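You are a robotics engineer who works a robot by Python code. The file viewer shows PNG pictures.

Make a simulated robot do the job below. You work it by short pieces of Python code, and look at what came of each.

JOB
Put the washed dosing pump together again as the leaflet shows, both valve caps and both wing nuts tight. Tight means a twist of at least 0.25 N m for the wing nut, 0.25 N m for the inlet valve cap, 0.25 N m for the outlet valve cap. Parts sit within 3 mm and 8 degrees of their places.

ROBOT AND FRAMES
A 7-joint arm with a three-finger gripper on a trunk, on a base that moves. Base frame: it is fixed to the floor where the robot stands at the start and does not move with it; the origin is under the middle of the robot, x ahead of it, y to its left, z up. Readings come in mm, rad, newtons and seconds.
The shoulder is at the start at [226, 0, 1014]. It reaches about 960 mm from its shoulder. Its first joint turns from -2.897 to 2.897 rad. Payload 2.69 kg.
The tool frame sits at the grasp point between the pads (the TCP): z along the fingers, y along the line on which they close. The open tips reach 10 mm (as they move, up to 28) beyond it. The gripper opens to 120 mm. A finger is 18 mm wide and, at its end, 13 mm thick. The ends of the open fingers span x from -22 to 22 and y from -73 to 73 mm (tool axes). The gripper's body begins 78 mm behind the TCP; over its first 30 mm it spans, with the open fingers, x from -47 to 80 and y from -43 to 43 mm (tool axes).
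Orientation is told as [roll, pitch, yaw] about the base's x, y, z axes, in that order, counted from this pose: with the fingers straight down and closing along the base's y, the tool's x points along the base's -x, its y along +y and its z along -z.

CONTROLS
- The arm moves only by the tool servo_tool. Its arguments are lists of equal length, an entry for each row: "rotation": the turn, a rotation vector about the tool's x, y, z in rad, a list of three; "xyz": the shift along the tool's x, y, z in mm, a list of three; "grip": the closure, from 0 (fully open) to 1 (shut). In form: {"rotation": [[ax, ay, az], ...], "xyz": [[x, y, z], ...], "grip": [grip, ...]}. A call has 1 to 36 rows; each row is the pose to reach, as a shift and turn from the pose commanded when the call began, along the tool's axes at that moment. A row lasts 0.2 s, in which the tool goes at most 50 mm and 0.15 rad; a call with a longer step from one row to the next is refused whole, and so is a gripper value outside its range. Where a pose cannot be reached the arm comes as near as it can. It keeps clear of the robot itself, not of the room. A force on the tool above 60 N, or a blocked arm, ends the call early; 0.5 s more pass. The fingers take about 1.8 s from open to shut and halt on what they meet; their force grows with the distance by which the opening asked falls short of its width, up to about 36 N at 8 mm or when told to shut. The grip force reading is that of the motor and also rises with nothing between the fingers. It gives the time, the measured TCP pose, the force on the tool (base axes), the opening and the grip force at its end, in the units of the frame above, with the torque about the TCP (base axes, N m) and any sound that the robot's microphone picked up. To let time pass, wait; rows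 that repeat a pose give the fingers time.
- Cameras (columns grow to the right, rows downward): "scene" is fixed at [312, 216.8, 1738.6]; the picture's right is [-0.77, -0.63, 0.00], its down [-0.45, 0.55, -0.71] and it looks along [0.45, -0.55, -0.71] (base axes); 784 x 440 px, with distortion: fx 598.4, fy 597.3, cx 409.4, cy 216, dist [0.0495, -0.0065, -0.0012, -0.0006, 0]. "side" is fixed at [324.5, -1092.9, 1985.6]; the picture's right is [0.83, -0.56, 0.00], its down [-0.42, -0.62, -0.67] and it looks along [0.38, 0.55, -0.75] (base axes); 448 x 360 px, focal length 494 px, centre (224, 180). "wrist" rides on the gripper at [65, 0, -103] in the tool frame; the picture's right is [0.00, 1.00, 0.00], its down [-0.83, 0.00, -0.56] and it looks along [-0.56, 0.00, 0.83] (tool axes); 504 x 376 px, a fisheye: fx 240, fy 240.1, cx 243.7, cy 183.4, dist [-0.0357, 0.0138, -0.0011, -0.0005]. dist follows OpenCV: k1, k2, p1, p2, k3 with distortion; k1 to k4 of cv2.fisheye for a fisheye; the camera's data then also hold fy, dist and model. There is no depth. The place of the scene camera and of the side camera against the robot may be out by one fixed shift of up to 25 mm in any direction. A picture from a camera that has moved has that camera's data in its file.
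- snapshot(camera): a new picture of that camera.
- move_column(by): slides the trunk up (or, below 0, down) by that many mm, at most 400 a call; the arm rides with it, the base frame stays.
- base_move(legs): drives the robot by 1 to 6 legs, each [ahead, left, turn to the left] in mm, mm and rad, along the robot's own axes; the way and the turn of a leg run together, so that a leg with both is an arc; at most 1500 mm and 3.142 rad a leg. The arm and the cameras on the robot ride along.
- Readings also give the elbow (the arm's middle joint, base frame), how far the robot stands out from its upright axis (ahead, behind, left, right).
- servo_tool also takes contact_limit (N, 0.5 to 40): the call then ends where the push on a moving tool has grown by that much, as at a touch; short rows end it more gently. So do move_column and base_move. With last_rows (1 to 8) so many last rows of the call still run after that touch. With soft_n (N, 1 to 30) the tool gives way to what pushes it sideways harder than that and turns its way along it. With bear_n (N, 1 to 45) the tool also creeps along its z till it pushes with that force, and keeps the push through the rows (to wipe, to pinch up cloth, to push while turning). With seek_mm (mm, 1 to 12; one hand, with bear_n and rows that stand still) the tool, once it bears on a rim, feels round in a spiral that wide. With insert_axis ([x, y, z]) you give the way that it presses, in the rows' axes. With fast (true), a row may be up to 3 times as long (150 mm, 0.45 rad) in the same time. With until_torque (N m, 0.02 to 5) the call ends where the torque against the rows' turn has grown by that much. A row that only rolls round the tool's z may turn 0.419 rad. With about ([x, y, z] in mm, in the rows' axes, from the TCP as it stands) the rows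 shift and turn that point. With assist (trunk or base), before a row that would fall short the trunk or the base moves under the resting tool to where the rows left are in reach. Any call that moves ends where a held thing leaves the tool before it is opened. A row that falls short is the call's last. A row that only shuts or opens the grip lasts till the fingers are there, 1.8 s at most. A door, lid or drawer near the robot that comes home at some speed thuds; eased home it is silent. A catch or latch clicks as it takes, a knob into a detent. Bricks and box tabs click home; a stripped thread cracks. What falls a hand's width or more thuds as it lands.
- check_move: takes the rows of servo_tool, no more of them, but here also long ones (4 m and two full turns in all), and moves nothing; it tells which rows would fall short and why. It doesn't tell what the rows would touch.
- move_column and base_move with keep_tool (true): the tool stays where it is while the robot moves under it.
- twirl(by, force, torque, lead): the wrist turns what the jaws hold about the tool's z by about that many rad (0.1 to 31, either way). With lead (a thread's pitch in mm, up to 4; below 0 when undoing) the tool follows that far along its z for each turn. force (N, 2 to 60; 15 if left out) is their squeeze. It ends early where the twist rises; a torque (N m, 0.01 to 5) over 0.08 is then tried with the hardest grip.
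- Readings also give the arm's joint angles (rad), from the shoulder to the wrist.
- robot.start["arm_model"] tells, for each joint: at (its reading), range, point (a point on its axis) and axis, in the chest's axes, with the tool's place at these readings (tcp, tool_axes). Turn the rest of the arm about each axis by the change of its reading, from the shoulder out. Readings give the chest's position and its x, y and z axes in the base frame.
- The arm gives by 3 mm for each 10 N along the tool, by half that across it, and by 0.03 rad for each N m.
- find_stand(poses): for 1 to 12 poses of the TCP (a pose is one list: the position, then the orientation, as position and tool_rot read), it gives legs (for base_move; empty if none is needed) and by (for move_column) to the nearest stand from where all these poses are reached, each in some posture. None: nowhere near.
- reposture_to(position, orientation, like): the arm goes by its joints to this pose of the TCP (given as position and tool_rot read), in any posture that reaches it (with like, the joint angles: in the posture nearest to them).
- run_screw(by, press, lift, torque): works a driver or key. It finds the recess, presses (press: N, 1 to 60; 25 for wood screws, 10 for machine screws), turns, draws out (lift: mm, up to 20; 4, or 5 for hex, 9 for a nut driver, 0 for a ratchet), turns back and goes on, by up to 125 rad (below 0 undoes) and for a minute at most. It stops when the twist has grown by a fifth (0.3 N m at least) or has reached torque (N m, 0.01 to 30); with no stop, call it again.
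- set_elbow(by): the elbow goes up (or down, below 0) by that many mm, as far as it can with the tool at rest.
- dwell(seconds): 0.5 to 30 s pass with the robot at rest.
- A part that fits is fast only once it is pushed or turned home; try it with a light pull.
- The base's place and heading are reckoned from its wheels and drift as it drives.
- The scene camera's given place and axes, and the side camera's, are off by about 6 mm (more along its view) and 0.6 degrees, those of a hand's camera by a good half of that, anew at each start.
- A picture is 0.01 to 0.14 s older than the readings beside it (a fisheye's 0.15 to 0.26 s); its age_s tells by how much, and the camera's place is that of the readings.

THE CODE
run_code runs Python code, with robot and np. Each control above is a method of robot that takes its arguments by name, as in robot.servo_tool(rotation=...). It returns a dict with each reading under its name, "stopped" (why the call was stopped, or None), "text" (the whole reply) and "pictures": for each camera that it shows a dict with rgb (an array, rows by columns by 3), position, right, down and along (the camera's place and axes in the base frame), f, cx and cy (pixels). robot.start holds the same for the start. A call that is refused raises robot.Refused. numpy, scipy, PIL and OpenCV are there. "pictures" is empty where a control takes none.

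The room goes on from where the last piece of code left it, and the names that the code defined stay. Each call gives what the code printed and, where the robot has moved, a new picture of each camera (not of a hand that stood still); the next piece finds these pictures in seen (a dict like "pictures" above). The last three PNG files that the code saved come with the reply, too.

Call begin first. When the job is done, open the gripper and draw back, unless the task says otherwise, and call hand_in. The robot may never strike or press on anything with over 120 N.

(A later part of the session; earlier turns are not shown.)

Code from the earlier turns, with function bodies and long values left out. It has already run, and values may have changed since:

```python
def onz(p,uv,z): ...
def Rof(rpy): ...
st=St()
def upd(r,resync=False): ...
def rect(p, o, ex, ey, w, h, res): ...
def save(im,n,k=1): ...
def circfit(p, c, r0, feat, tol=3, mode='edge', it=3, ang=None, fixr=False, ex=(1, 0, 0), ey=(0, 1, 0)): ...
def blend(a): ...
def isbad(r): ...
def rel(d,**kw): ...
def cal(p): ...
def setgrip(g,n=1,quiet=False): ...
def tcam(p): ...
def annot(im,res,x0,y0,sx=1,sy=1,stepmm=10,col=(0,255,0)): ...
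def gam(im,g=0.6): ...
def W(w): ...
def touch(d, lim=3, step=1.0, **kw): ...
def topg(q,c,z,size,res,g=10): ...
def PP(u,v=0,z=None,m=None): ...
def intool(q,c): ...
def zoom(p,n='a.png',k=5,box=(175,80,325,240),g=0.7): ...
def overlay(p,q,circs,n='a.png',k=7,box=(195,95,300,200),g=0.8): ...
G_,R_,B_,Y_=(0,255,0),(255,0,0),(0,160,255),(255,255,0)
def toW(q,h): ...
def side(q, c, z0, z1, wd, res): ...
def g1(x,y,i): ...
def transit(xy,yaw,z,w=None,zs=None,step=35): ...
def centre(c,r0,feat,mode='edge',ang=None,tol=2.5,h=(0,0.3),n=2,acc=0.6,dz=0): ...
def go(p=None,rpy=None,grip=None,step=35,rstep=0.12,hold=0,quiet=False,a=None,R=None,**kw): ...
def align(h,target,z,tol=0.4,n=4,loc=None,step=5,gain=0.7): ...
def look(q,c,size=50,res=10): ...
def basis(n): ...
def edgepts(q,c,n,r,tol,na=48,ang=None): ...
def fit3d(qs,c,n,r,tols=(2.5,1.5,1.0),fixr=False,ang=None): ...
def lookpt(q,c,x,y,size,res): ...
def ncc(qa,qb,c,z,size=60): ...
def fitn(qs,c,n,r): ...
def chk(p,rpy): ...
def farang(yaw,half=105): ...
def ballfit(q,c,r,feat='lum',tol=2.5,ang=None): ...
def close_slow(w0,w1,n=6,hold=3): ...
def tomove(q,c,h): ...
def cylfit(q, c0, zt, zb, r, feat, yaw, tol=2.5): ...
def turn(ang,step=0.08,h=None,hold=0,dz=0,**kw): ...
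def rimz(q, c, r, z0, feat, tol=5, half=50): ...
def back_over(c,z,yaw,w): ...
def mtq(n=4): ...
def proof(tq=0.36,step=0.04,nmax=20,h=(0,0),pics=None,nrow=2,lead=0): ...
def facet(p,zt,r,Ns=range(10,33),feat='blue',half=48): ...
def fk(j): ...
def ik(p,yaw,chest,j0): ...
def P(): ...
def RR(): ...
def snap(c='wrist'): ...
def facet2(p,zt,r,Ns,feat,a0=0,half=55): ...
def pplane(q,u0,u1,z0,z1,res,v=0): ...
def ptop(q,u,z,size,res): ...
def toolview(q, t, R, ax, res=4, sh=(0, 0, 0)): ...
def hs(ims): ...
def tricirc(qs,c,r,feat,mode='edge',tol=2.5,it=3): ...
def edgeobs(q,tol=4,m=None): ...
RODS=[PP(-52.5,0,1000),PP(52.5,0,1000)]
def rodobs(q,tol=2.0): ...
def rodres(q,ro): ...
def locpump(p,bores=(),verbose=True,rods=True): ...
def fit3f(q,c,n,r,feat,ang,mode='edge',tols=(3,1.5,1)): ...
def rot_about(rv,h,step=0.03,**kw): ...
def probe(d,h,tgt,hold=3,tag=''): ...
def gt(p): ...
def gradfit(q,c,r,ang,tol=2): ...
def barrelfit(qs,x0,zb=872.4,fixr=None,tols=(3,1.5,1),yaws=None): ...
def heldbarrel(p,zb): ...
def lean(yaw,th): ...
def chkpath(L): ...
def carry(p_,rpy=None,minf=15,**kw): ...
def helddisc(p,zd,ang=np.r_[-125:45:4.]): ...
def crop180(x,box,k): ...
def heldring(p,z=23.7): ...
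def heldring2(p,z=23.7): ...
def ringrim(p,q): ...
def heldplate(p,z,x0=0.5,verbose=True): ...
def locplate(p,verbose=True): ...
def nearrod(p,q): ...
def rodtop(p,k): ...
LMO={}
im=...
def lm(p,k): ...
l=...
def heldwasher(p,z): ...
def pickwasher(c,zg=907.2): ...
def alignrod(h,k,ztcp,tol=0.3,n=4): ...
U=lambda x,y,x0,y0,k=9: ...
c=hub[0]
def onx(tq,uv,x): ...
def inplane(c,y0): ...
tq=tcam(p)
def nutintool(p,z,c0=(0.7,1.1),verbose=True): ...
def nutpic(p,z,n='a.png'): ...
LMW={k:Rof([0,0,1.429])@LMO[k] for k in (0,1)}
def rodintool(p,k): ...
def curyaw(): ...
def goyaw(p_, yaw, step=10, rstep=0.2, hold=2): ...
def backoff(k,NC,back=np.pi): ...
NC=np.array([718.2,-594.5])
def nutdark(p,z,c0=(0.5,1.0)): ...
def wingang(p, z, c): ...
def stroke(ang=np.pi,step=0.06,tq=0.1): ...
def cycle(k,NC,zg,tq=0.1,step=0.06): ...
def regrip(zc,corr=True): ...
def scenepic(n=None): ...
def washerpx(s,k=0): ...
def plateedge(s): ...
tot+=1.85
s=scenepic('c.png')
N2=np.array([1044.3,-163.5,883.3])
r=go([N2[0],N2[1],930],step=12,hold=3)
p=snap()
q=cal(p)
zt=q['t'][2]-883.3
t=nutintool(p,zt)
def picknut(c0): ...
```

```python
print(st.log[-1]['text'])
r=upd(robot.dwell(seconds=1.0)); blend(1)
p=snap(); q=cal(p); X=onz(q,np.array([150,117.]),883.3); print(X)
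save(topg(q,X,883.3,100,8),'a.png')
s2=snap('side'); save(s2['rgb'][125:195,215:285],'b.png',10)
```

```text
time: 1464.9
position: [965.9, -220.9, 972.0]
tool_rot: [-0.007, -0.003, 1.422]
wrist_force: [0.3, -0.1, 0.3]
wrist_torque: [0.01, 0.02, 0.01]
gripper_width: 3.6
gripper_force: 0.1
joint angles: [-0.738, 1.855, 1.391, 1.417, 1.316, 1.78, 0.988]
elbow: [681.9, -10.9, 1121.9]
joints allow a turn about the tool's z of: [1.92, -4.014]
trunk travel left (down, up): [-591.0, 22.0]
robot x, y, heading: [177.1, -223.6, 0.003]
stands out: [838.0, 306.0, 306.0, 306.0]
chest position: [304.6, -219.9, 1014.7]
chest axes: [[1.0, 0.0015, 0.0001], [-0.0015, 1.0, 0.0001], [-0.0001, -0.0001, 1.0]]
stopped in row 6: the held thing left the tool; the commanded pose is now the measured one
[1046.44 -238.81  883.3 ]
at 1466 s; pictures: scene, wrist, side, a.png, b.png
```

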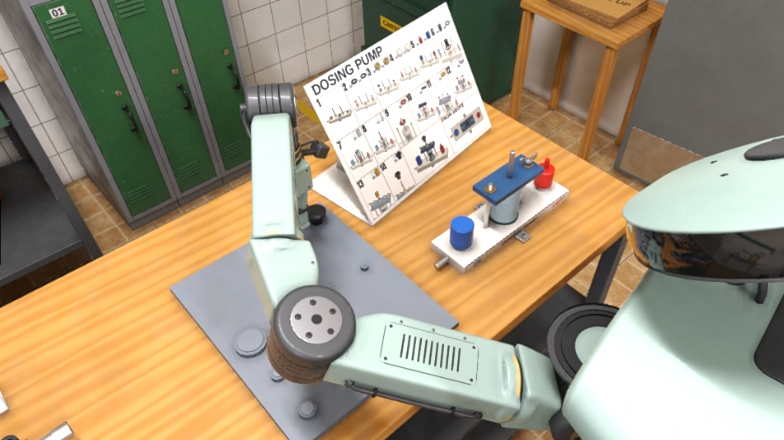

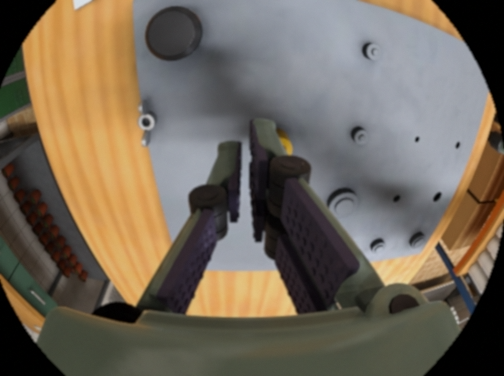

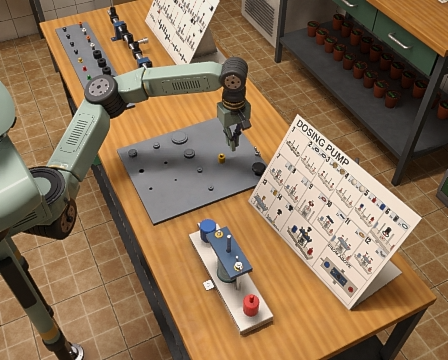

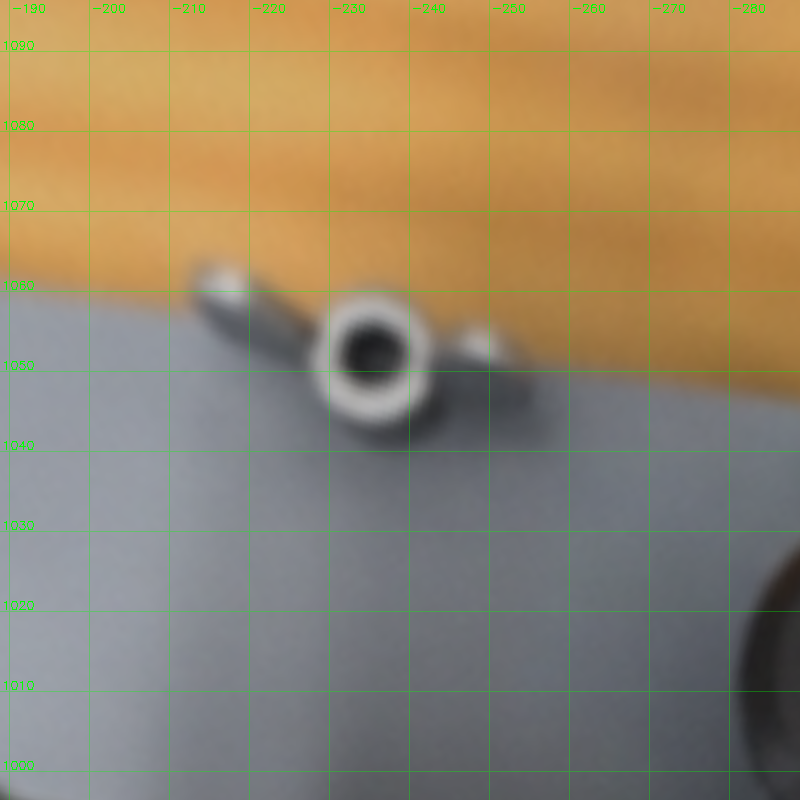

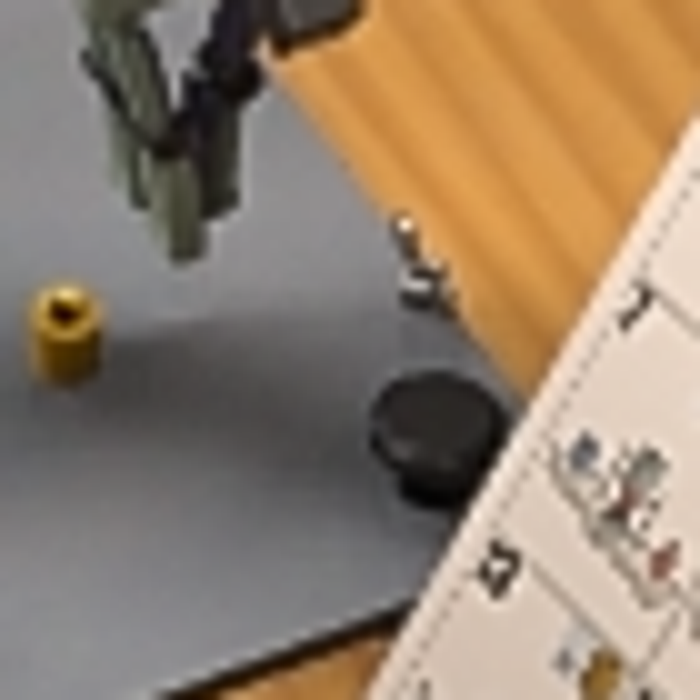

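```python
r=upd(robot.dwell(seconds=2.0))
p=snap(); q=cal(p); c=circfit(q,[1052,-235.5,883.3],4,'lum',tol=2,mode='inner'); print(c)
r=go([1052,-235.5,965],[0,0,1.346],step=20,grip=W(26),quiet=True); assert not isbad(r)
r=go([1052,-235.5,930],step=12,hold=3); assert not isbad(r)
p=snap(); q=cal(p); zt=q['t'][2]-883.3; nutpic(p,zt); t=nutintool(p,zt)
```

```text
(array([1052.  , -235.41,  883.3 ]), np.float64(3.9567771699825234), 0.09418846324828789)
 t 1471.0 pos [1052.8, -235.5, 929.8] rot [-0.002, 0.0, 1.348] F [0.0, -0.8, -0.1] T [-0.02, 0.03, 0.0] w 26.1 gf 0.0 j [-0.49, 1.79, 1.5, 1.0, 1.42, 1.75, 1.26] mean force: [-0.09, -0.13, -0.15]
  nut bore in tool [ 0.86  1.64 46.43] 4.22 0.09
at 1471 s; pictures: scene, wrist, side, a.png
```

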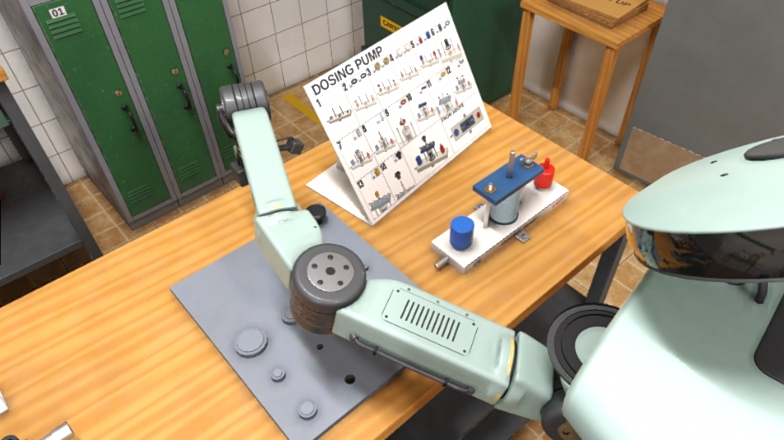

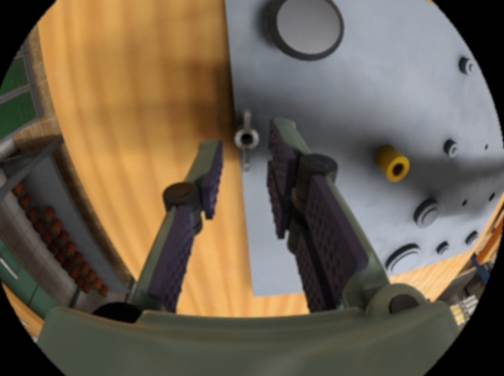

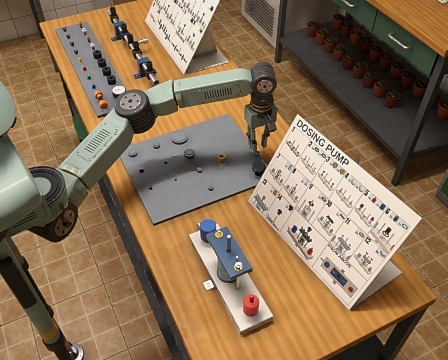

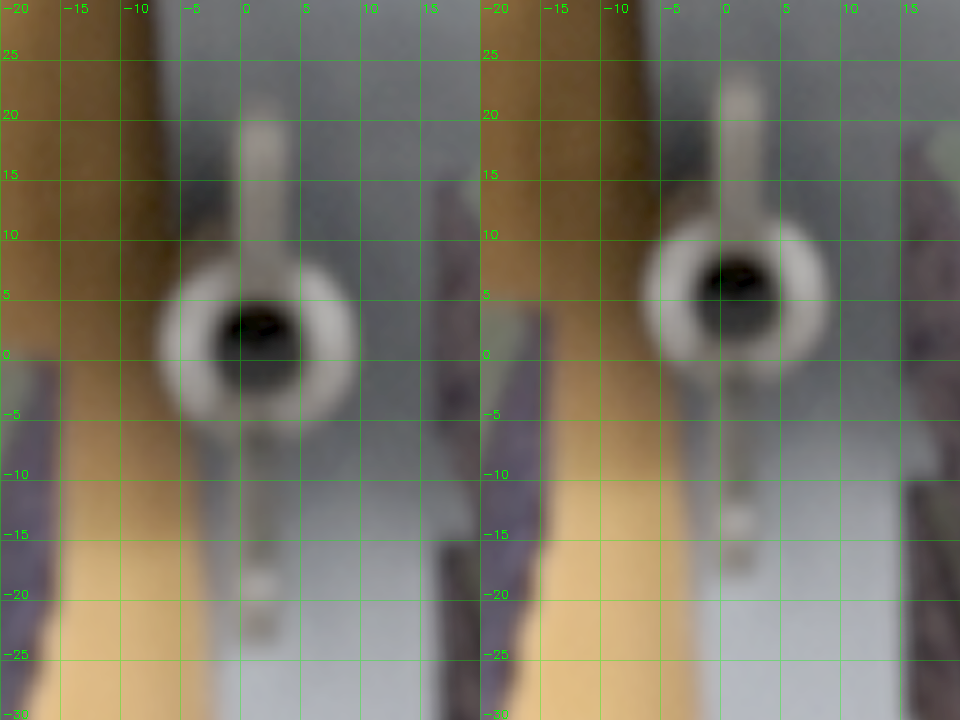

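```python
idx=[i for i,l in enumerate(st.log) if l.get('stopped') and 'left the tool' in l['stopped']]
for i in idx:
    print('---')
    for l in st.log[i-5:i+2]:
        print(l['time'],l['position'],l['tool_rot'],'w',l['gripper_width'],'gf',l['gripper_force'],'F',l['wrist_force'],l.get('trunk travel left (down, up)'),l.get('sound'),l['stopped'])
print(set(k for l in st.log for k in l.keys()))
```

```text
---
790.4 [1045.6, -80.7, 970.6] [0.001, -0.002, 0.607] w 66.1 gf 0.0 F [-0.4, 0.1, 0.1] [-596.0, 17.0] None None
791.6 [1042.6, -79.8, 959.0] [0.0, -0.001, 0.604] w 66.1 gf 0.2 F [0.3, -0.2, 0.2] [-596.0, 17.0] None None
793.1 [1042.5, -79.8, 959.1] [0.001, -0.003, 0.6] w 54.2 gf 30.6 F [-0.2, -0.3, -0.1] [-596.0, 17.0] None None
794.8 [1042.6, -80.3, 973.3] [0.001, -0.003, 0.6] w 54.2 gf 30.3 F [0.4, 0.3, 0.3] [-596.0, 17.0] None None
795.9 [1019.4, -102.9, 1010.1] [-0.001, -0.003, 0.6] w 54.7 gf 0.0 F [0.1, 0.1, 0.0] [-596.0, 17.0] None None
797.0 [976.2, -141.8, 1029.7] [0.001, -0.002, 0.664] w 48.2 gf 1.4 F [-0.5, 0.0, -0.6] [-597.0, 16.0] None stopped in row 4: the held thing left the tool; the commanded pose is now the measured one
799.0 [975.8, -142.1, 1030.2] [0.0, -0.006, 0.661] w 46.5 gf 0.3 F [0.2, -1.0, -0.5] [-597.0, 16.0] None None
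---
1459.0 [1045.4, -161.9, 904.6] [-0.004, -0.003, 1.42] w 25.1 gf 0.0 F [-0.4, -0.3, 0.4] [-592.0, 22.0] None None
1459.6 [1045.3, -161.9, 904.7] [-0.004, -0.003, 1.42] w 19.3 gf 0.1 F [-0.3, -0.2, 0.8] [-592.0, 22.0] None None
1460.6 [1045.3, -162.0, 904.6] [-0.004, -0.003, 1.42] w 14.5 gf 32.6 F [-0.4, -0.5, -0.3] [-592.0, 22.0] None None
1461.9 [1043.9, -163.4, 915.5] [-0.004, -0.003, 1.42] w 14.5 gf 32.1 F [-0.1, -0.5, -0.2] [-592.0, 22.0] None None
1463.4 [1029.6, -170.1, 961.2] [-0.004, -0.003, 1.42] w 14.5 gf 31.7 F [0.0, 0.5, 0.3] [-592.0, 22.0] None None
1464.9 [965.9, -220.9, 972.0] [-0.007, -0.003, 1.422] w 3.6 gf 0.1 F [0.3, -0.1, 0.3] [-591.0, 22.0] None stopped in row 6: the held thing left the tool; the commanded pose is now the measured one
1466.1 [965.9, -220.9, 971.9] [-0.007, -0.003, 1.42] w 3.6 gf 0.2 F [-0.2, -0.8, -0.2] [-591.0, 22.0] None None
{'time', 'stopped in row 12', 'stopped', 'elbow', 'chest position', 'wrist_torque', 'mean force', 'stopped in row 15', 'trunk travel left (down, up)', 'stands out', 'gripper_width', 'stopped in row 16', 'stopped in row 18', 'gripper_force', 'fingers rolled', 'robot x, y, heading', 'strokes', "joints allow a turn about the tool's z of", 'tool_rot', 'stopped in row 8', 'position', 'stopped in row 27', 'stopped in row 14', 'stopped in row 13', 'stopped in row 5', 'stopped in row 24', 'stopped in row 4', 'stopped in row 9', 'chest axes', 'stopped in row 11', 'stopped in row 22', 'stopped in row 10', 'text', 'stopped in row 23', 'joint angles', 'stopped in row 6', 'out of reach, approached as far as the arm can', 'wrist_force', 'stopped in row 17'}
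at 1471 s; pictures: none, as the robot has not moved
```

```python
def picknut(c0,zg=902.4):
    p=snap(); q=cal(p); t=nutintool(p,q['t'][2]-883.3,c0=c0)
    d=q['Rt']@np.array([t[0]-0.2,t[1]-1.2,0]); d[2]=0
    r=go(np.r_[(st.cp+d)[:2],912],step=6,a=0,quiet=True,hold=1)
    r=touch([0,0,zg-P()[2]],lim=3,step=2,hold=3); assert not isbad(r)
    for i in range(3):
        p=snap(); q=cal(p); zn=q['t'][2]-883.3; t=nutintool(p,zn); d=np.array([t[0]-0.2,t[1]-1.2,0])
        if np.linalg.norm(d)<0.9 or i==2: break
        rel(q['Rt']@d*0.7,hold=2,a=0,quiet=True)
    setgrip(W(19)); r=setgrip(W(4),n=2); assert r['gripper_force']>15
    p=snap(); h=nutintool(p,zn); nutpic(p,zn,'b.png')
    r=rel([0,0,8],step=3,hold=2)
    p=snap(); nutpic(p,zn); return h
hN=picknut((0.9,1.6))
def wait(s):
    r=upd(robot.dwell(seconds=s)); print('  wait: w',r['gripper_width'],'gf',r['gripper_force']); assert r['gripper_force']>5; return r
carry([1000,-240,912],step=8)
wait(3)
carry([900,-240,918],step=10)
carry([790,-240,918],[0,0,1.425],step=10)
wait(2)
```

```text
nut bore in tool [ 0.89  1.63 46.43] 4.2 0.09
 t 1473.7 pos [1051.2, -235.7, 902.5] rot [-0.002, 0.0, 1.348] F [-0.1, 0.6, -0.1] T [-0.03, 0.0, 0.0] w 26.1 gf 0.0 j [-0.51, 1.76, 1.52, 1.05, 1.44, 1.71, 1.24] mean force: [0.06, -0.2, -0.13]
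  nut bore in tool [-0.49  0.43 18.82] 4.33 0.18
  nut bore in tool [-0.44  0.37 18.92] 4.27 0.09
  nut bore in tool [-0.43  1.98 18.65] 4.35 0.11
 t 1475.7 pos [1052.6, -235.2, 901.9] rot [-0.002, 0.0, 1.348] F [-0.5, 0.4, 0.4] T [-0.01, -0.04, -0.01] w 19.1 gf 0.0 j [-0.5, 1.76, 1.52, 1.04, 1.44, 1.71, 1.24] mean force: [0.17, 0.02, -0.05]
 t 1476.9 pos [1052.6, -235.2, 901.9] rot [-0.002, 0.0, 1.348] F [0.5, -0.1, 0.3] T [0.0, 0.0, -0.01] w 14.4 gf 32.0 j [-0.5, 1.76, 1.52, 1.04, 1.44, 1.71, 1.24] mean force: [-0.18, -0.1, 0.02]
  nut bore in tool [ 0.1   1.32 18.65] 4.28 0.11
 t 1478.0 pos [1051.6, -235.1, 910.1] rot [-0.002, 0.0, 1.348] F [0.4, -0.2, 0.2] T [0.02, -0.01, 0.0] w 14.4 gf 32.1 j [-0.5, 1.77, 1.52, 1.03, 1.43, 1.72, 1.25] mean force: [0.01, 0.1, 0.27]
 t 1479.8 pos [998.4, -239.0, 912.1] rot [-0.002, 0.0, 1.348] F [-0.3, 0.3, 0.1] T [-0.01, -0.03, 0.02] w 14.4 gf 31.7 j [-0.65, 1.78, 1.48, 1.34, 1.39, 1.71, 1.09]
  wait: w 14.4 gf 32.2
 t 1485.3 pos [900.2, -238.9, 918.0] rot [-0.002, 0.0, 1.35] F [0.4, 0.8, -1.0] T [0.0, -0.01, -0.01] w 14.4 gf 32.5 j [-0.86, 1.8, 1.4, 1.75, 1.32, 1.7, 0.87]
 t 1488.1 pos [789.1, -239.6, 919.1] rot [0.007, -0.001, 1.428] F [-1.0, -0.2, -0.5] T [0.0, 0.04, -0.04] w 14.4 gf 32.8 j [-1.05, 1.81, 1.3, 2.13, 1.22, 1.67, 0.6]
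  wait: w 14.4 gf 32.7
at 1490 s; pictures: scene, wrist, side, b.png, a.png
```

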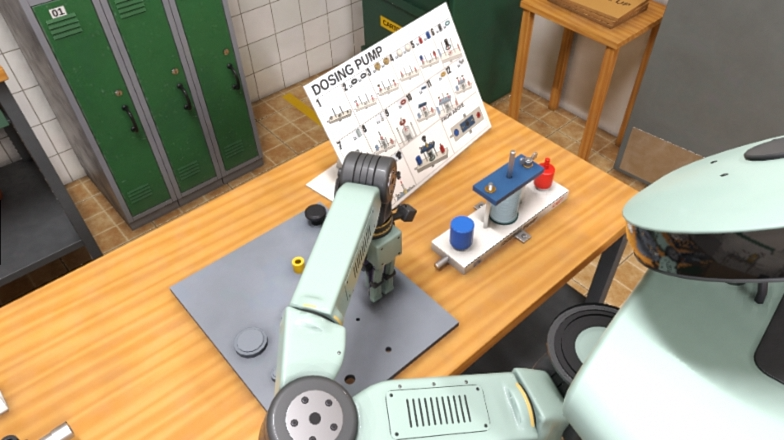

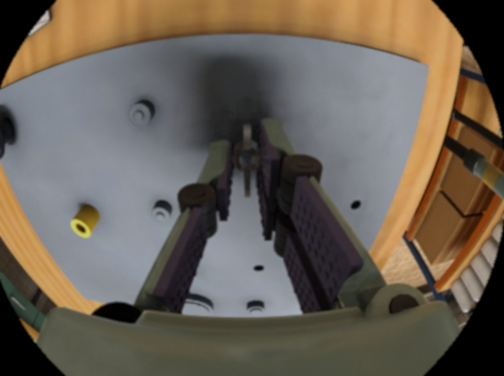

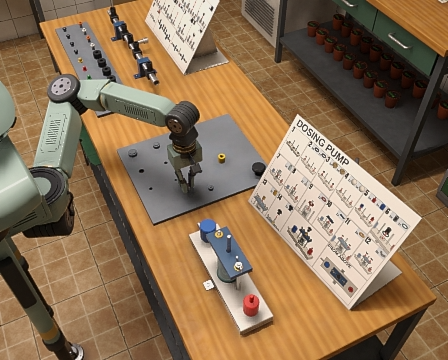

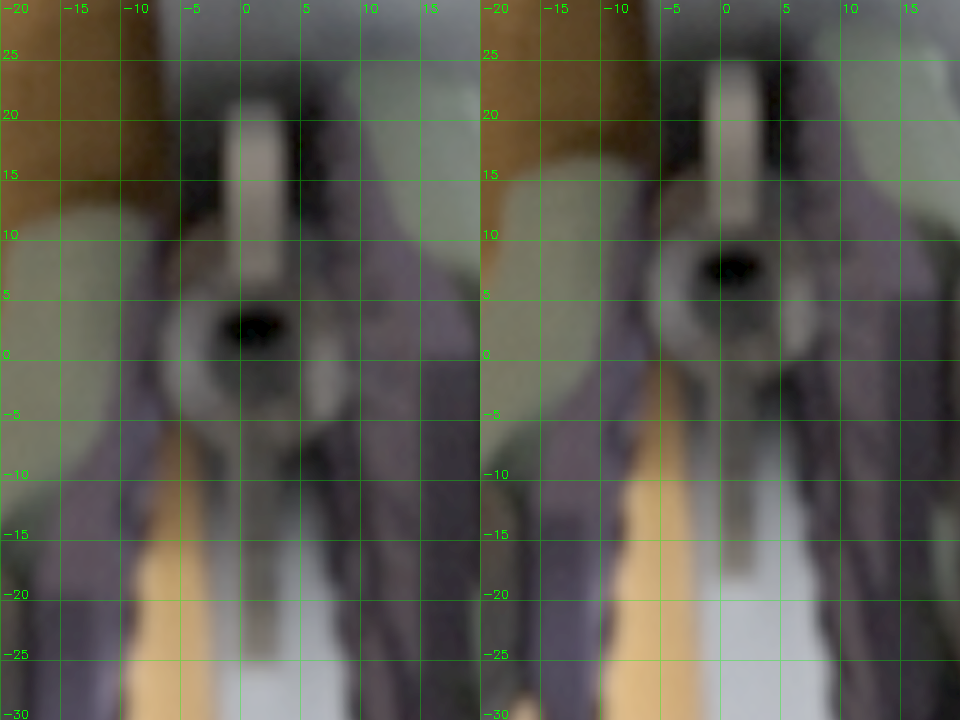

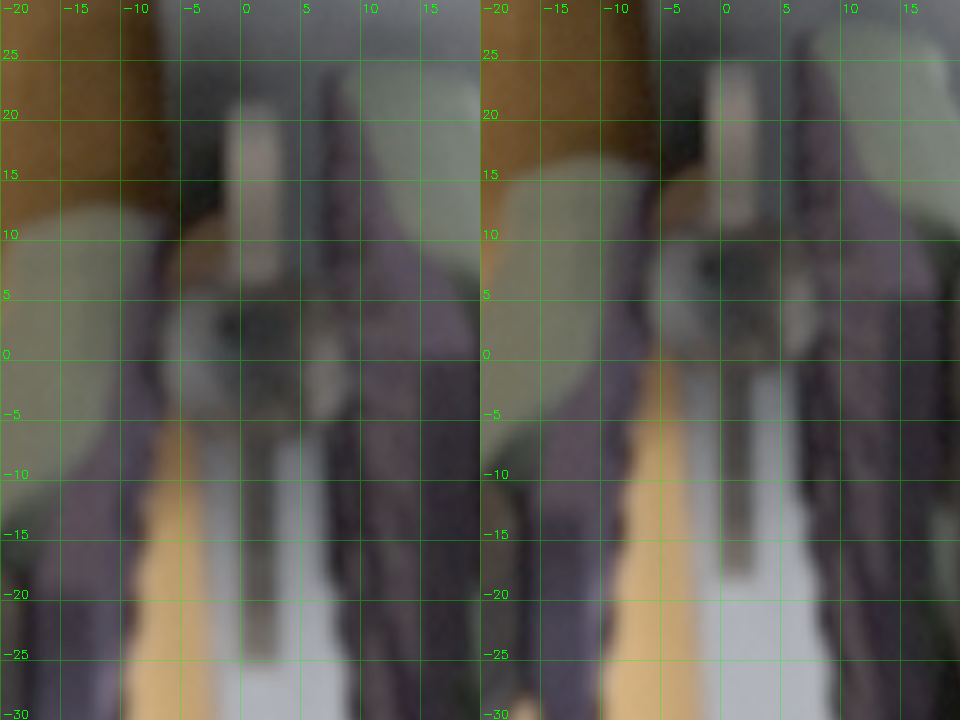

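```python
hN=np.array([0.1,1.3,18.7])
carry([790,-240,945],step=8); wait(2)
carry([790,-250,968],step=8); wait(3)
carry([812,-380,975],step=14)
carry(PP(-85,70,985),step=14)
carry(PP(-85,62,1044),step=12)
carry(PP(-80,0,1044),[0,0,1.425],step=12,hold=3)
p=snap(); q=cal(p); tq=tcam(p); l=lm(p,0); c=intool(q,RODS[0]); print(l,c, l[0]+LMO[0])
im=rect(tq,c+[14,-12,0],[0,1,0],[-1,0,0],24,27,24); save(annot(gam(im,0.8),24,c[1]-12,c[0]+14,1,-1,2),'a.png')
print(rodtop(p,0), gradfit(tq,c,3.0,np.r_[0:360:10.],tol=1.2))
overlay(p,tq,[(l[0],l[1],G_)],'b.png',k=7,box=(200,0,290,130))
```

```text
t 1491.3 pos [788.7, -240.2, 944.7] rot [0.007, -0.001, 1.428] F [0.0, -0.3, -0.7] T [0.01, 0.0, -0.03] w 14.4 gf 32.0 j [-1.05, 1.84, 1.25, 2.09, 1.17, 1.7, 0.6]
  wait: w 14.4 gf 31.4
 t 1494.5 pos [788.5, -249.7, 967.7] rot [0.007, -0.001, 1.428] F [-0.7, 0.1, 0.5] T [-0.01, -0.02, 0.01] w 14.4 gf 32.4 j [-1.02, 1.87, 1.22, 2.06, 1.13, 1.73, 0.59]
  wait: w 14.4 gf 32.5
 t 1499.9 pos [811.4, -380.3, 974.7] rot [-0.004, -0.003, 1.425] F [-0.1, 0.3, -0.1] T [0.0, 0.0, 0.01] w 14.4 gf 31.8 j [-0.65, 1.96, 1.32, 1.89, 1.13, 1.67, 0.41]
 t 1501.7 pos [806.9, -469.0, 985.8] rot [-0.004, -0.003, 1.425] F [-0.4, 0.5, -0.8] T [0.01, 0.0, 0.02] w 14.4 gf 32.3 j [-0.4, 1.97, 1.36, 1.75, 1.14, 1.69, 0.3]
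 t 1503.1 pos [799.7, -466.8, 1043.4] rot [-0.006, -0.001, 1.427] F [-0.1, -0.6, 0.8] T [0.01, 0.05, -0.01] w 14.4 gf 32.1 j [-0.39, 2.05, 1.28, 1.67, 1.06, 1.78, 0.31]
 t 1505.0 pos [737.3, -463.8, 1044.4] rot [0.005, -0.002, 1.426] F [0.5, 0.0, 0.0] T [0.03, 0.02, 0.03] w 14.4 gf 32.0 j [-0.42, 2.01, 1.17, 1.84, 1.02, 1.8, 0.14] mean force: [-0.16, -0.07, -0.09]
(array([81.32, -0.57,  0.43]), np.float64(5.412219391521238)) [27.47  0.17 44.01] [29.25 -0.7  43.89]
(array([27.  ,  0.6 , 44.01]), np.float64(2.2197359931578218), 0.6274292473594765) (array([27.75, -0.05, 44.01]), np.float64(0.25010886388446374))
at 1505 s; pictures: scene, wrist, side, a.png, b.png
```

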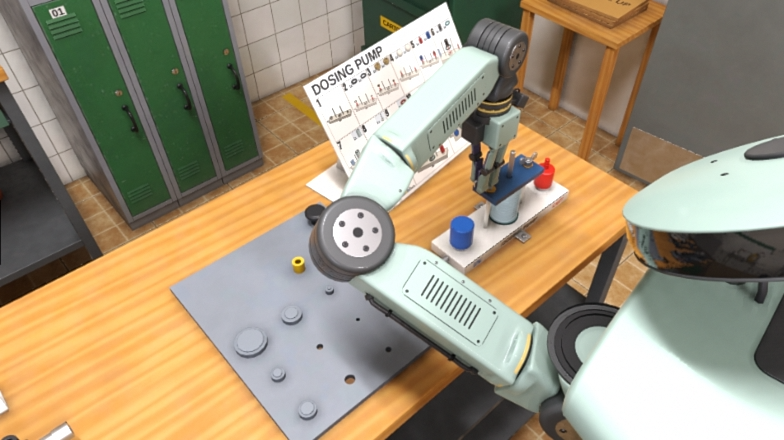

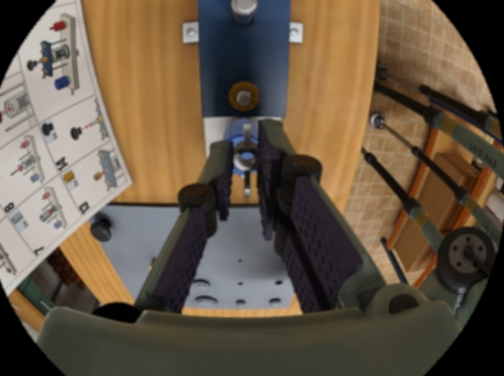

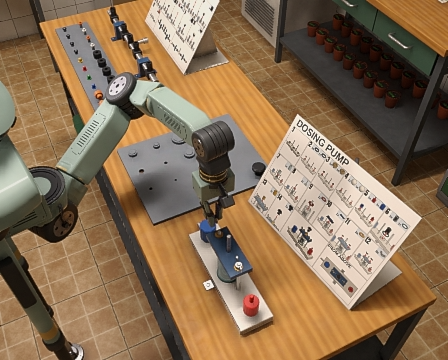

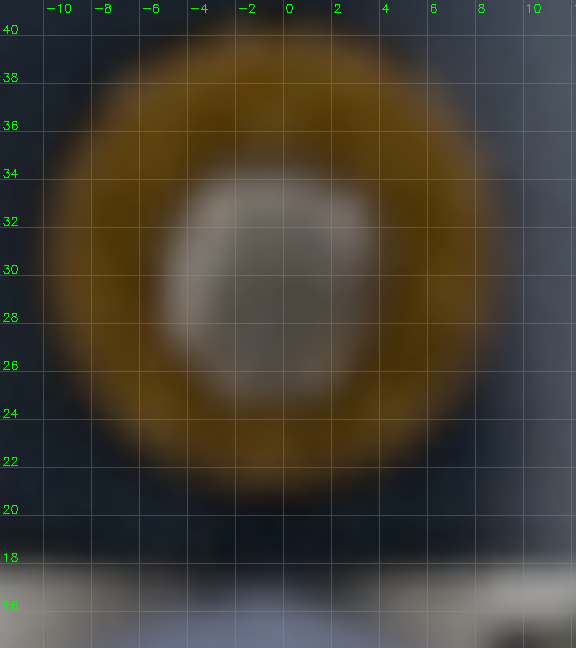

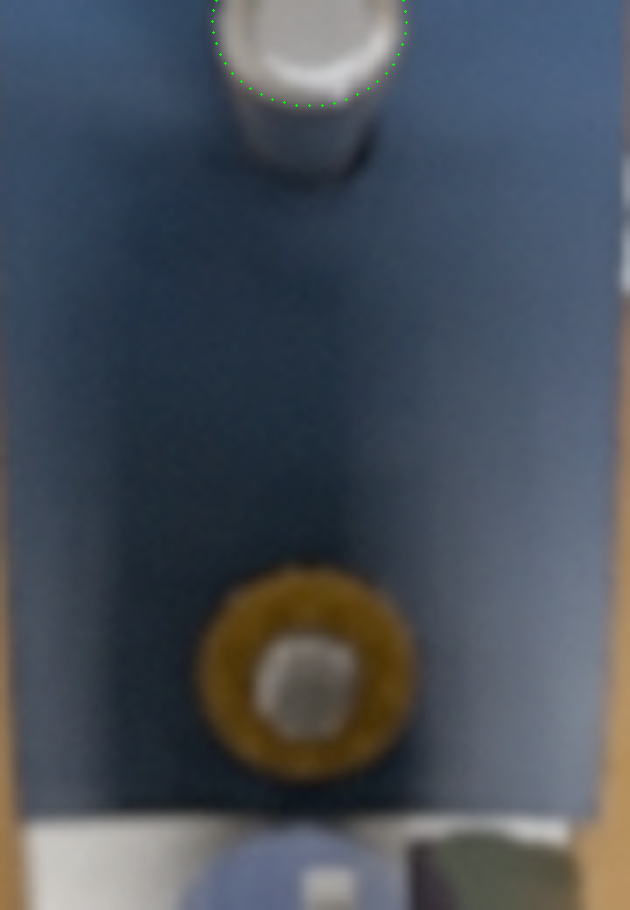

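```python
carry(PP(-72,0,1044),step=4,hold=3)
p=snap(); q=cal(p); tq=tcam(p); l=lm(p,0); c=intool(q,RODS[0]); print(l,c, l[0]+LMO[0])
im=rect(tq,c+[16,-12,0],[0,1,0],[-1,0,0],24,27,24); save(annot(gam(im,0.8),24,c[1]-12,c[0]+16,1,-1,2),'a.png')
wf=circfit(tq,c+[0,0,13],10,'yel',tol=2,ang=np.r_[-110:111:4.]); print(wf, wf[0]-l[0])
overlay(p,tq,[(l[0],l[1],G_),(wf[0],wf[1],G_)],'b.png',k=7,box=(200,0,290,140))
```

```text
t 1506.1 pos [734.2, -472.9, 1044.6] rot [0.003, -0.001, 1.426] F [-0.5, -0.9, -1.0] T [0.03, 0.02, 0.02] w 14.4 gf 32.2 j [-0.4, 2.02, 1.18, 1.83, 1.02, 1.79, 0.13] mean force: [-0.11, 0.33, -0.35]
(array([71.85, -0.5 ,  0.7 ]), np.float64(5.212593679932592)) [18.91 -1.   44.2 ] [19.78 -0.62 44.15]
(array([18.84, -0.29, 57.2 ]), np.float64(10.0805971987547), 0.0987637928388505) [-53.01   0.21  56.5 ]
at 1506 s; pictures: scene, wrist, side, a.png, b.png
```

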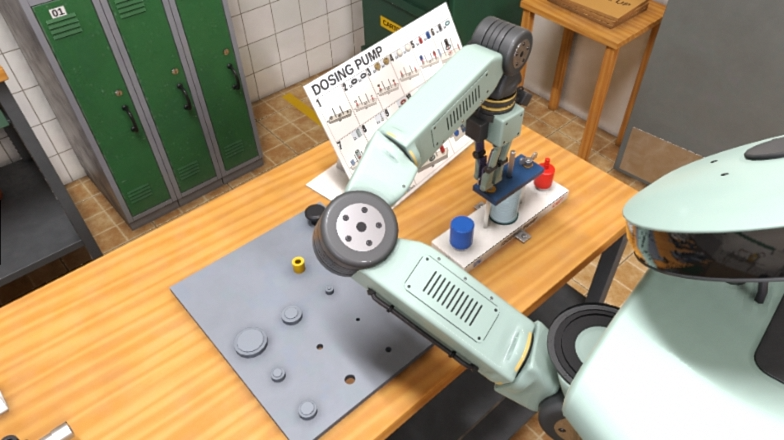

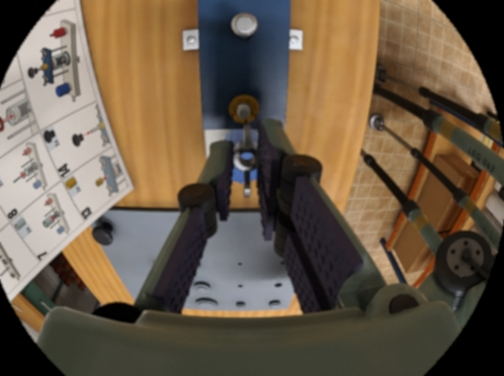

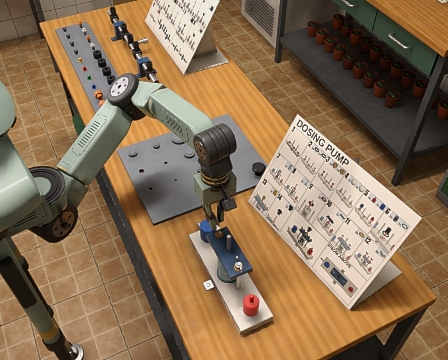

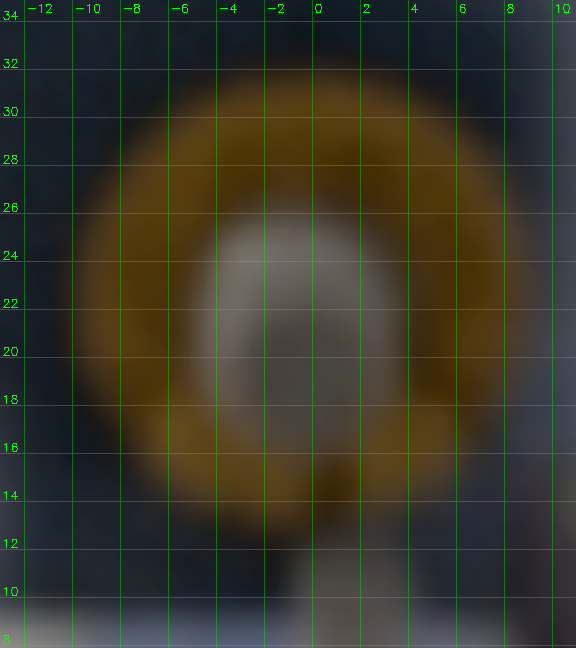

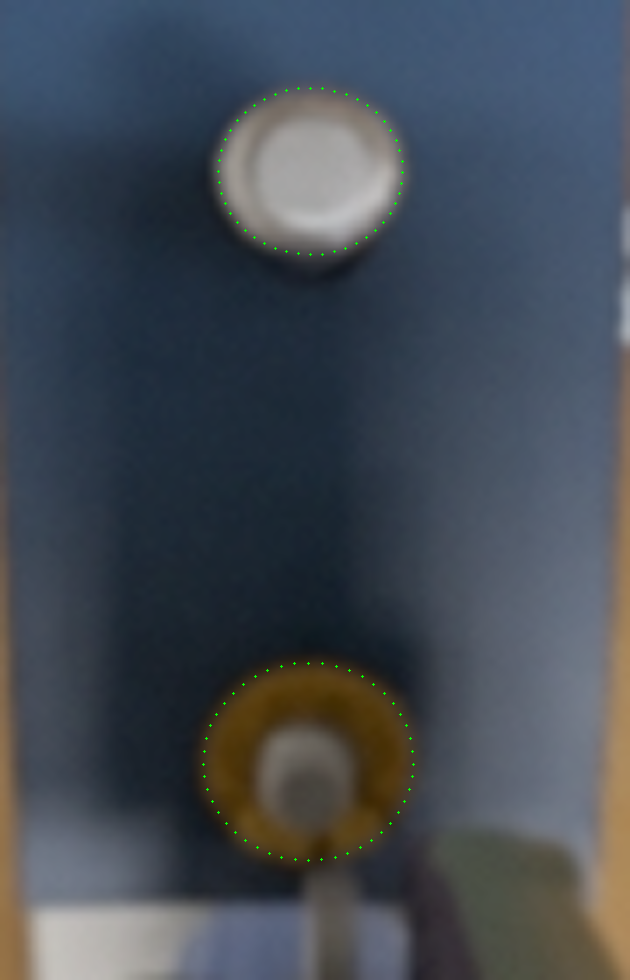

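```python
LMO[0]=np.array([-52.6,-0.05,43.46]); LMW[0]=Rof([0,0,1.426])@LMO[0]
carry(st.cp+st.cR@np.array([19.1,-1.8,0]),step=6,hold=2)
p,q=alignrod(hN,0,1034,tol=0.35)
r=touch([0,0,-14],lim=2,step=0.6)
p=snap(); q=cal(p); t=rodintool(p,0); print(t,q['t'])
nutpic(p,18.7); scenepic('b.png')
```

```text
t 1507.4 pos [732.5, -491.4, 1044.6] rot [0.005, -0.001, 1.426] F [0.5, -0.5, 0.1] T [0.0, -0.01, -0.03] w 14.4 gf 32.1 j [-0.34, 2.03, 1.21, 1.8, 1.02, 1.78, 0.12] mean force: [-0.34, -0.3, 0.47]
  rod - part (tool xy) [ 0.08 -0.92] tcp z 1044.7
  rod - part (tool xy) [0.43 0.27] tcp z 1032.9
  rod - part (tool xy) [0.33 0.44] tcp z 1033.0
  rod - part (tool xy) [0.35 0.46] tcp z 1033.0
  rod - part (tool xy) [0.34 0.46] tcp z 1033.0
 t 1515.3 pos [733.7, -490.7, 1021.2] rot [0.003, -0.002, 1.426] F [0.7, 0.5, -0.6] T [-0.02, -0.06, 0.01] w 14.4 gf 32.4 j [-0.35, 2.0, 1.23, 1.84, 1.05, 1.75, 0.1] stopped in row 21: the force on the tool changed by as much as was asked; the commanded pose now lies on the row's line, as far along as the tool got
[-0.26  1.22 21.24] [ 734.01 -491.66 1021.34]
at 1515 s; pictures: scene, wrist, side, a.png, b.png
```

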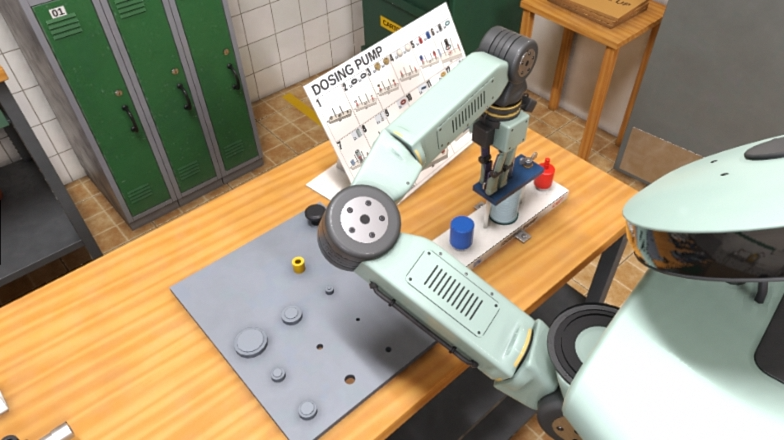

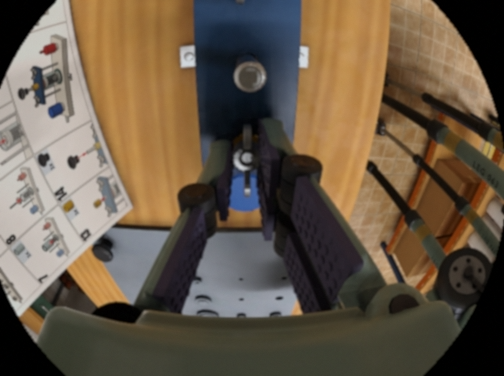

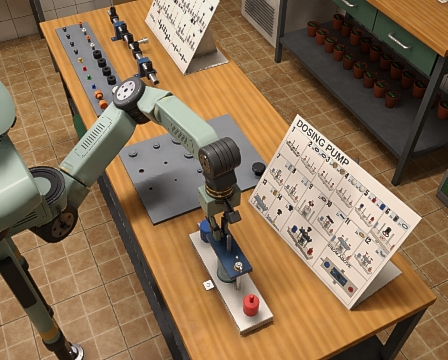

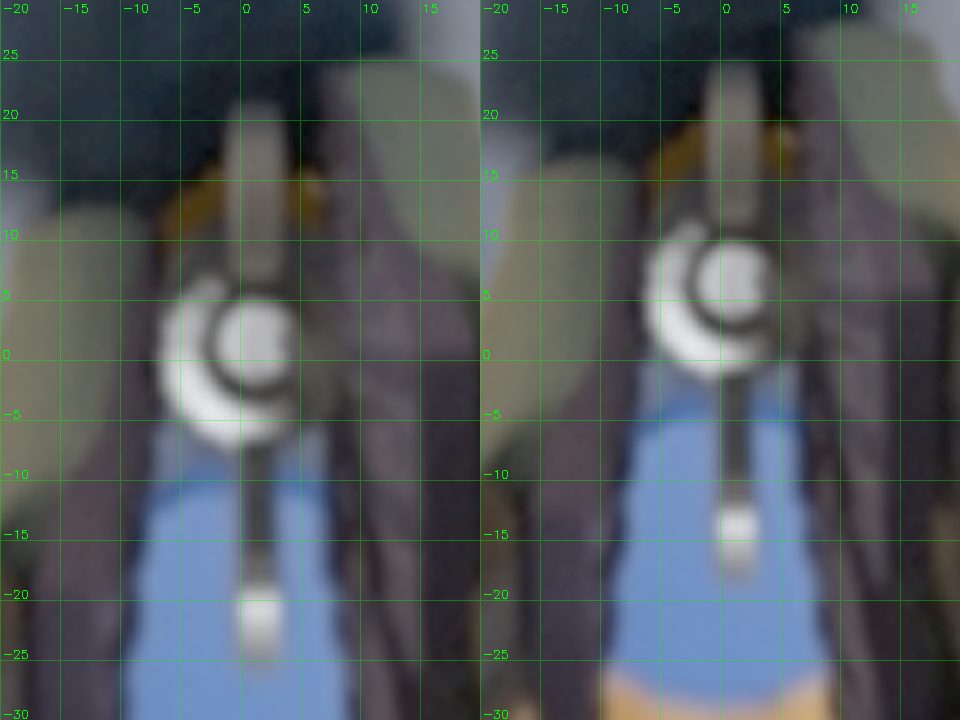

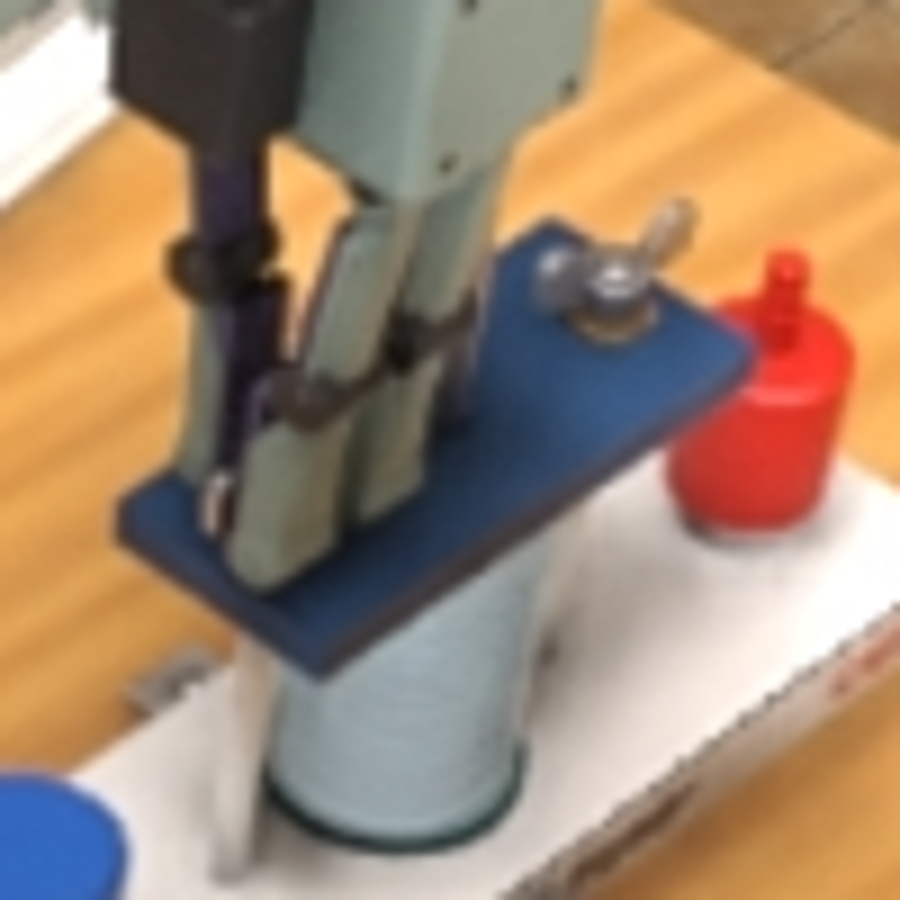

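```python
import inspect
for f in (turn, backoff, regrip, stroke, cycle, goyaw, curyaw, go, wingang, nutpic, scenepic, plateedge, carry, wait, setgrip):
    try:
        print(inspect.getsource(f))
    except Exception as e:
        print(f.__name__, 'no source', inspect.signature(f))
print(P(), curyaw(), st.get('opening'), st.keys())
print(RODS, NC)
```

```text
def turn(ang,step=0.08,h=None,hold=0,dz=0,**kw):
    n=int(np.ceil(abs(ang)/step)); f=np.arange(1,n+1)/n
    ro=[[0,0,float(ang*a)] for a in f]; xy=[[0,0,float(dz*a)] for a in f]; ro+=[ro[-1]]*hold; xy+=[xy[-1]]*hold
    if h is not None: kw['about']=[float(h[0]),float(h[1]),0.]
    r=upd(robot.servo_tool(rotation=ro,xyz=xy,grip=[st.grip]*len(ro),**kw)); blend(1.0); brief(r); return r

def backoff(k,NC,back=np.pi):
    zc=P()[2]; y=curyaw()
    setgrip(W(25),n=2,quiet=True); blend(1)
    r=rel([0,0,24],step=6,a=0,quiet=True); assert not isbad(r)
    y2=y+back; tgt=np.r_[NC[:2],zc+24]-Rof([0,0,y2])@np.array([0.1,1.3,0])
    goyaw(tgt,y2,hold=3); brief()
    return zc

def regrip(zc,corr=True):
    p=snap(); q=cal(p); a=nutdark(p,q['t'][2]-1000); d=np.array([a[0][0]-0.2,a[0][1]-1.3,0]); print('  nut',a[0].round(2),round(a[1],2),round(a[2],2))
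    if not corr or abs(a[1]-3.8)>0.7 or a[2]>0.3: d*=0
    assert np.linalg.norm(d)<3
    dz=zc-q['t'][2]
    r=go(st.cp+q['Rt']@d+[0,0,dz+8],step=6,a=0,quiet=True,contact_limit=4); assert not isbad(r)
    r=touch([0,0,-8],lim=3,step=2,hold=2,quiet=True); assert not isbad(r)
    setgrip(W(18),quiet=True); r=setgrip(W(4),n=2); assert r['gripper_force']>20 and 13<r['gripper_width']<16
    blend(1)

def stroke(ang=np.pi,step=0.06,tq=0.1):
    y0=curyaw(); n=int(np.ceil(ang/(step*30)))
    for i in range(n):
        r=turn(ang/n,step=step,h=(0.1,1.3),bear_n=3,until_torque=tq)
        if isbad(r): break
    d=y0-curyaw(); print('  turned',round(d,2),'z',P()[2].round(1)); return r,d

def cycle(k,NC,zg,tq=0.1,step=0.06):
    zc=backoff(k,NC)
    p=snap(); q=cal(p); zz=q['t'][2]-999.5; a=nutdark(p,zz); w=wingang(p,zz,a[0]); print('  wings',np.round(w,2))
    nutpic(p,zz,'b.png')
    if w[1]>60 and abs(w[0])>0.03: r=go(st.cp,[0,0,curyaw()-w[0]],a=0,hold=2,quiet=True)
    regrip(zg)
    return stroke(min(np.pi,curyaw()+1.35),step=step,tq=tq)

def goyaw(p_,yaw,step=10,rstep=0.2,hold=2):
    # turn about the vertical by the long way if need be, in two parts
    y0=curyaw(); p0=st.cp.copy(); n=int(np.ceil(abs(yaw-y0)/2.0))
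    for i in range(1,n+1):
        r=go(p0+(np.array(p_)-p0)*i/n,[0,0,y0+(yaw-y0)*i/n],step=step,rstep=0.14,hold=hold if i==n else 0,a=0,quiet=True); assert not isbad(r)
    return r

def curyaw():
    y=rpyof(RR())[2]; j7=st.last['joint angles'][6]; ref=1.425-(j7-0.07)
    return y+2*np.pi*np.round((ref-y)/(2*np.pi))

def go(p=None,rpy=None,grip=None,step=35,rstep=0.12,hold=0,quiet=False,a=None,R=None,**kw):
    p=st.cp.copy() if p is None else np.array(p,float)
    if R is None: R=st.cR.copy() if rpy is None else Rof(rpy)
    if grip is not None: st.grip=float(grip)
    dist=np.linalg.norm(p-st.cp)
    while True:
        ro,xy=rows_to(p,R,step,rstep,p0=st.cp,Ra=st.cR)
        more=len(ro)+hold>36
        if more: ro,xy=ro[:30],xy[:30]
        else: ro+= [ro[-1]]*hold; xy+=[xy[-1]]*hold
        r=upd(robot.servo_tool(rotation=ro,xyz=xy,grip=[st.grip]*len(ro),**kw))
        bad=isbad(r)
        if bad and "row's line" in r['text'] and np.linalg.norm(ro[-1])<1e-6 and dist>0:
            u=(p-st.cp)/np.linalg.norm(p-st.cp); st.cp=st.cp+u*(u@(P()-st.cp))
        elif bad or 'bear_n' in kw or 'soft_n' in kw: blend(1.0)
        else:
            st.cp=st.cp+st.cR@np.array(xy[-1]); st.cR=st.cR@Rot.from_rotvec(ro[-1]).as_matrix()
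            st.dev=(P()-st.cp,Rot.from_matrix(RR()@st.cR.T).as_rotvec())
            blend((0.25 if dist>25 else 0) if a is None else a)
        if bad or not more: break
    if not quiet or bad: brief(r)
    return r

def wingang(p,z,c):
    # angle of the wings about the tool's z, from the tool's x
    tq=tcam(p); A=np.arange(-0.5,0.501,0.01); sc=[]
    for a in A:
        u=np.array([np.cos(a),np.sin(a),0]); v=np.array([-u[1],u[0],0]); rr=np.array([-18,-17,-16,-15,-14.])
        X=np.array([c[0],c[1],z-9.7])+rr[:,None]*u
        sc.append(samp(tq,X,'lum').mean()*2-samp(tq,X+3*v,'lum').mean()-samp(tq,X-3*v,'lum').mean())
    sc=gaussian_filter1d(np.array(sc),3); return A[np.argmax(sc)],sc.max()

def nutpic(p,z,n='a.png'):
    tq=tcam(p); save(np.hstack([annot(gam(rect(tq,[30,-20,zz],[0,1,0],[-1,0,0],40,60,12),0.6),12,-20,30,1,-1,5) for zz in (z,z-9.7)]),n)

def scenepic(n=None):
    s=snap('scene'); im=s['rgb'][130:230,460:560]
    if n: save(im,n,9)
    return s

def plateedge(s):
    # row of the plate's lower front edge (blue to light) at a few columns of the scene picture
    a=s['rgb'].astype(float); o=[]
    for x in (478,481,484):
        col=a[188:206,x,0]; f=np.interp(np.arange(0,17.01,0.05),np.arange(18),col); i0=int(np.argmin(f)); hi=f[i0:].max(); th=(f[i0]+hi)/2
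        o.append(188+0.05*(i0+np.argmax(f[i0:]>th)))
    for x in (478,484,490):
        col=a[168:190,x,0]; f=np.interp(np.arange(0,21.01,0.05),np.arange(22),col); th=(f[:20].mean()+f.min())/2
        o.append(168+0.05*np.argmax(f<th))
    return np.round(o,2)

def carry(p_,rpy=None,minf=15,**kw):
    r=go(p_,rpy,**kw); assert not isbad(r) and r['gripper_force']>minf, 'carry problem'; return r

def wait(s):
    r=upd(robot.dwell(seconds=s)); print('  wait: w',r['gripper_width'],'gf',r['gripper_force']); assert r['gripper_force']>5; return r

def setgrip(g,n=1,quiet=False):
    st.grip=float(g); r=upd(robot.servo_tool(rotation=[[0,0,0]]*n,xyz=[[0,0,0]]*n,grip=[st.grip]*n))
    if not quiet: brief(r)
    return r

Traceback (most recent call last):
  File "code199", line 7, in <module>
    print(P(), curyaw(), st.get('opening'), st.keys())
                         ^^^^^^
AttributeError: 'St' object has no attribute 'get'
at 1515 s; pictures: none, as the robot has not moved
```

```python
print(P(), curyaw(), RODS, NC)
y0=curyaw(); z0=P()[2]
r=turn(1.35,step=0.09,h=(0.1,1.3),bear_n=3,until_torque=0.12); print(r['text'][-400:])
print(curyaw(),P())
```

```text
[ 734.5 -491.3 1021.2] 1.4259999999999997 [array([ 733.34, -491.45, 1000.  ]), array([ 718.08, -595.33, 1000.  ])] [ 718.2 -594.5]
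 t 1518.9 pos [732.5, -492.4, 1021.3] rot [0.002, 0.004, 0.08] F [2.2, 0.2, 2.0] T [0.02, 0.01, 0.05] w 14.4 gf 32.5 j [-0.26, 1.81, 1.1, 1.84, 1.19, 1.94, 1.35]
joint angles: [-0.26, 1.81, 1.105, 1.841, 1.189, 1.937, 1.353]
elbow: [744.7, -157.9, 1114.3]
joints allow a turn about the tool's z of: [1.571, -4.538]
trunk travel left (down, up): [-592.0, 21.0]
robot x, y, heading: [177.1, -223.6, 0.003]
stands out: [642.0, 306.0, 306.0, 318.0]
chest position: [304.6, -219.8, 1015.2]
chest axes: [[1.0, 0.0016, 0.0], [-0.0016, 1.0, -0.0001], [0.0, 0.0001, 1.0]]
0.08000000000000002 [ 733.3 -493.  1021.3]
at 1519 s; pictures: scene, wrist, side
```

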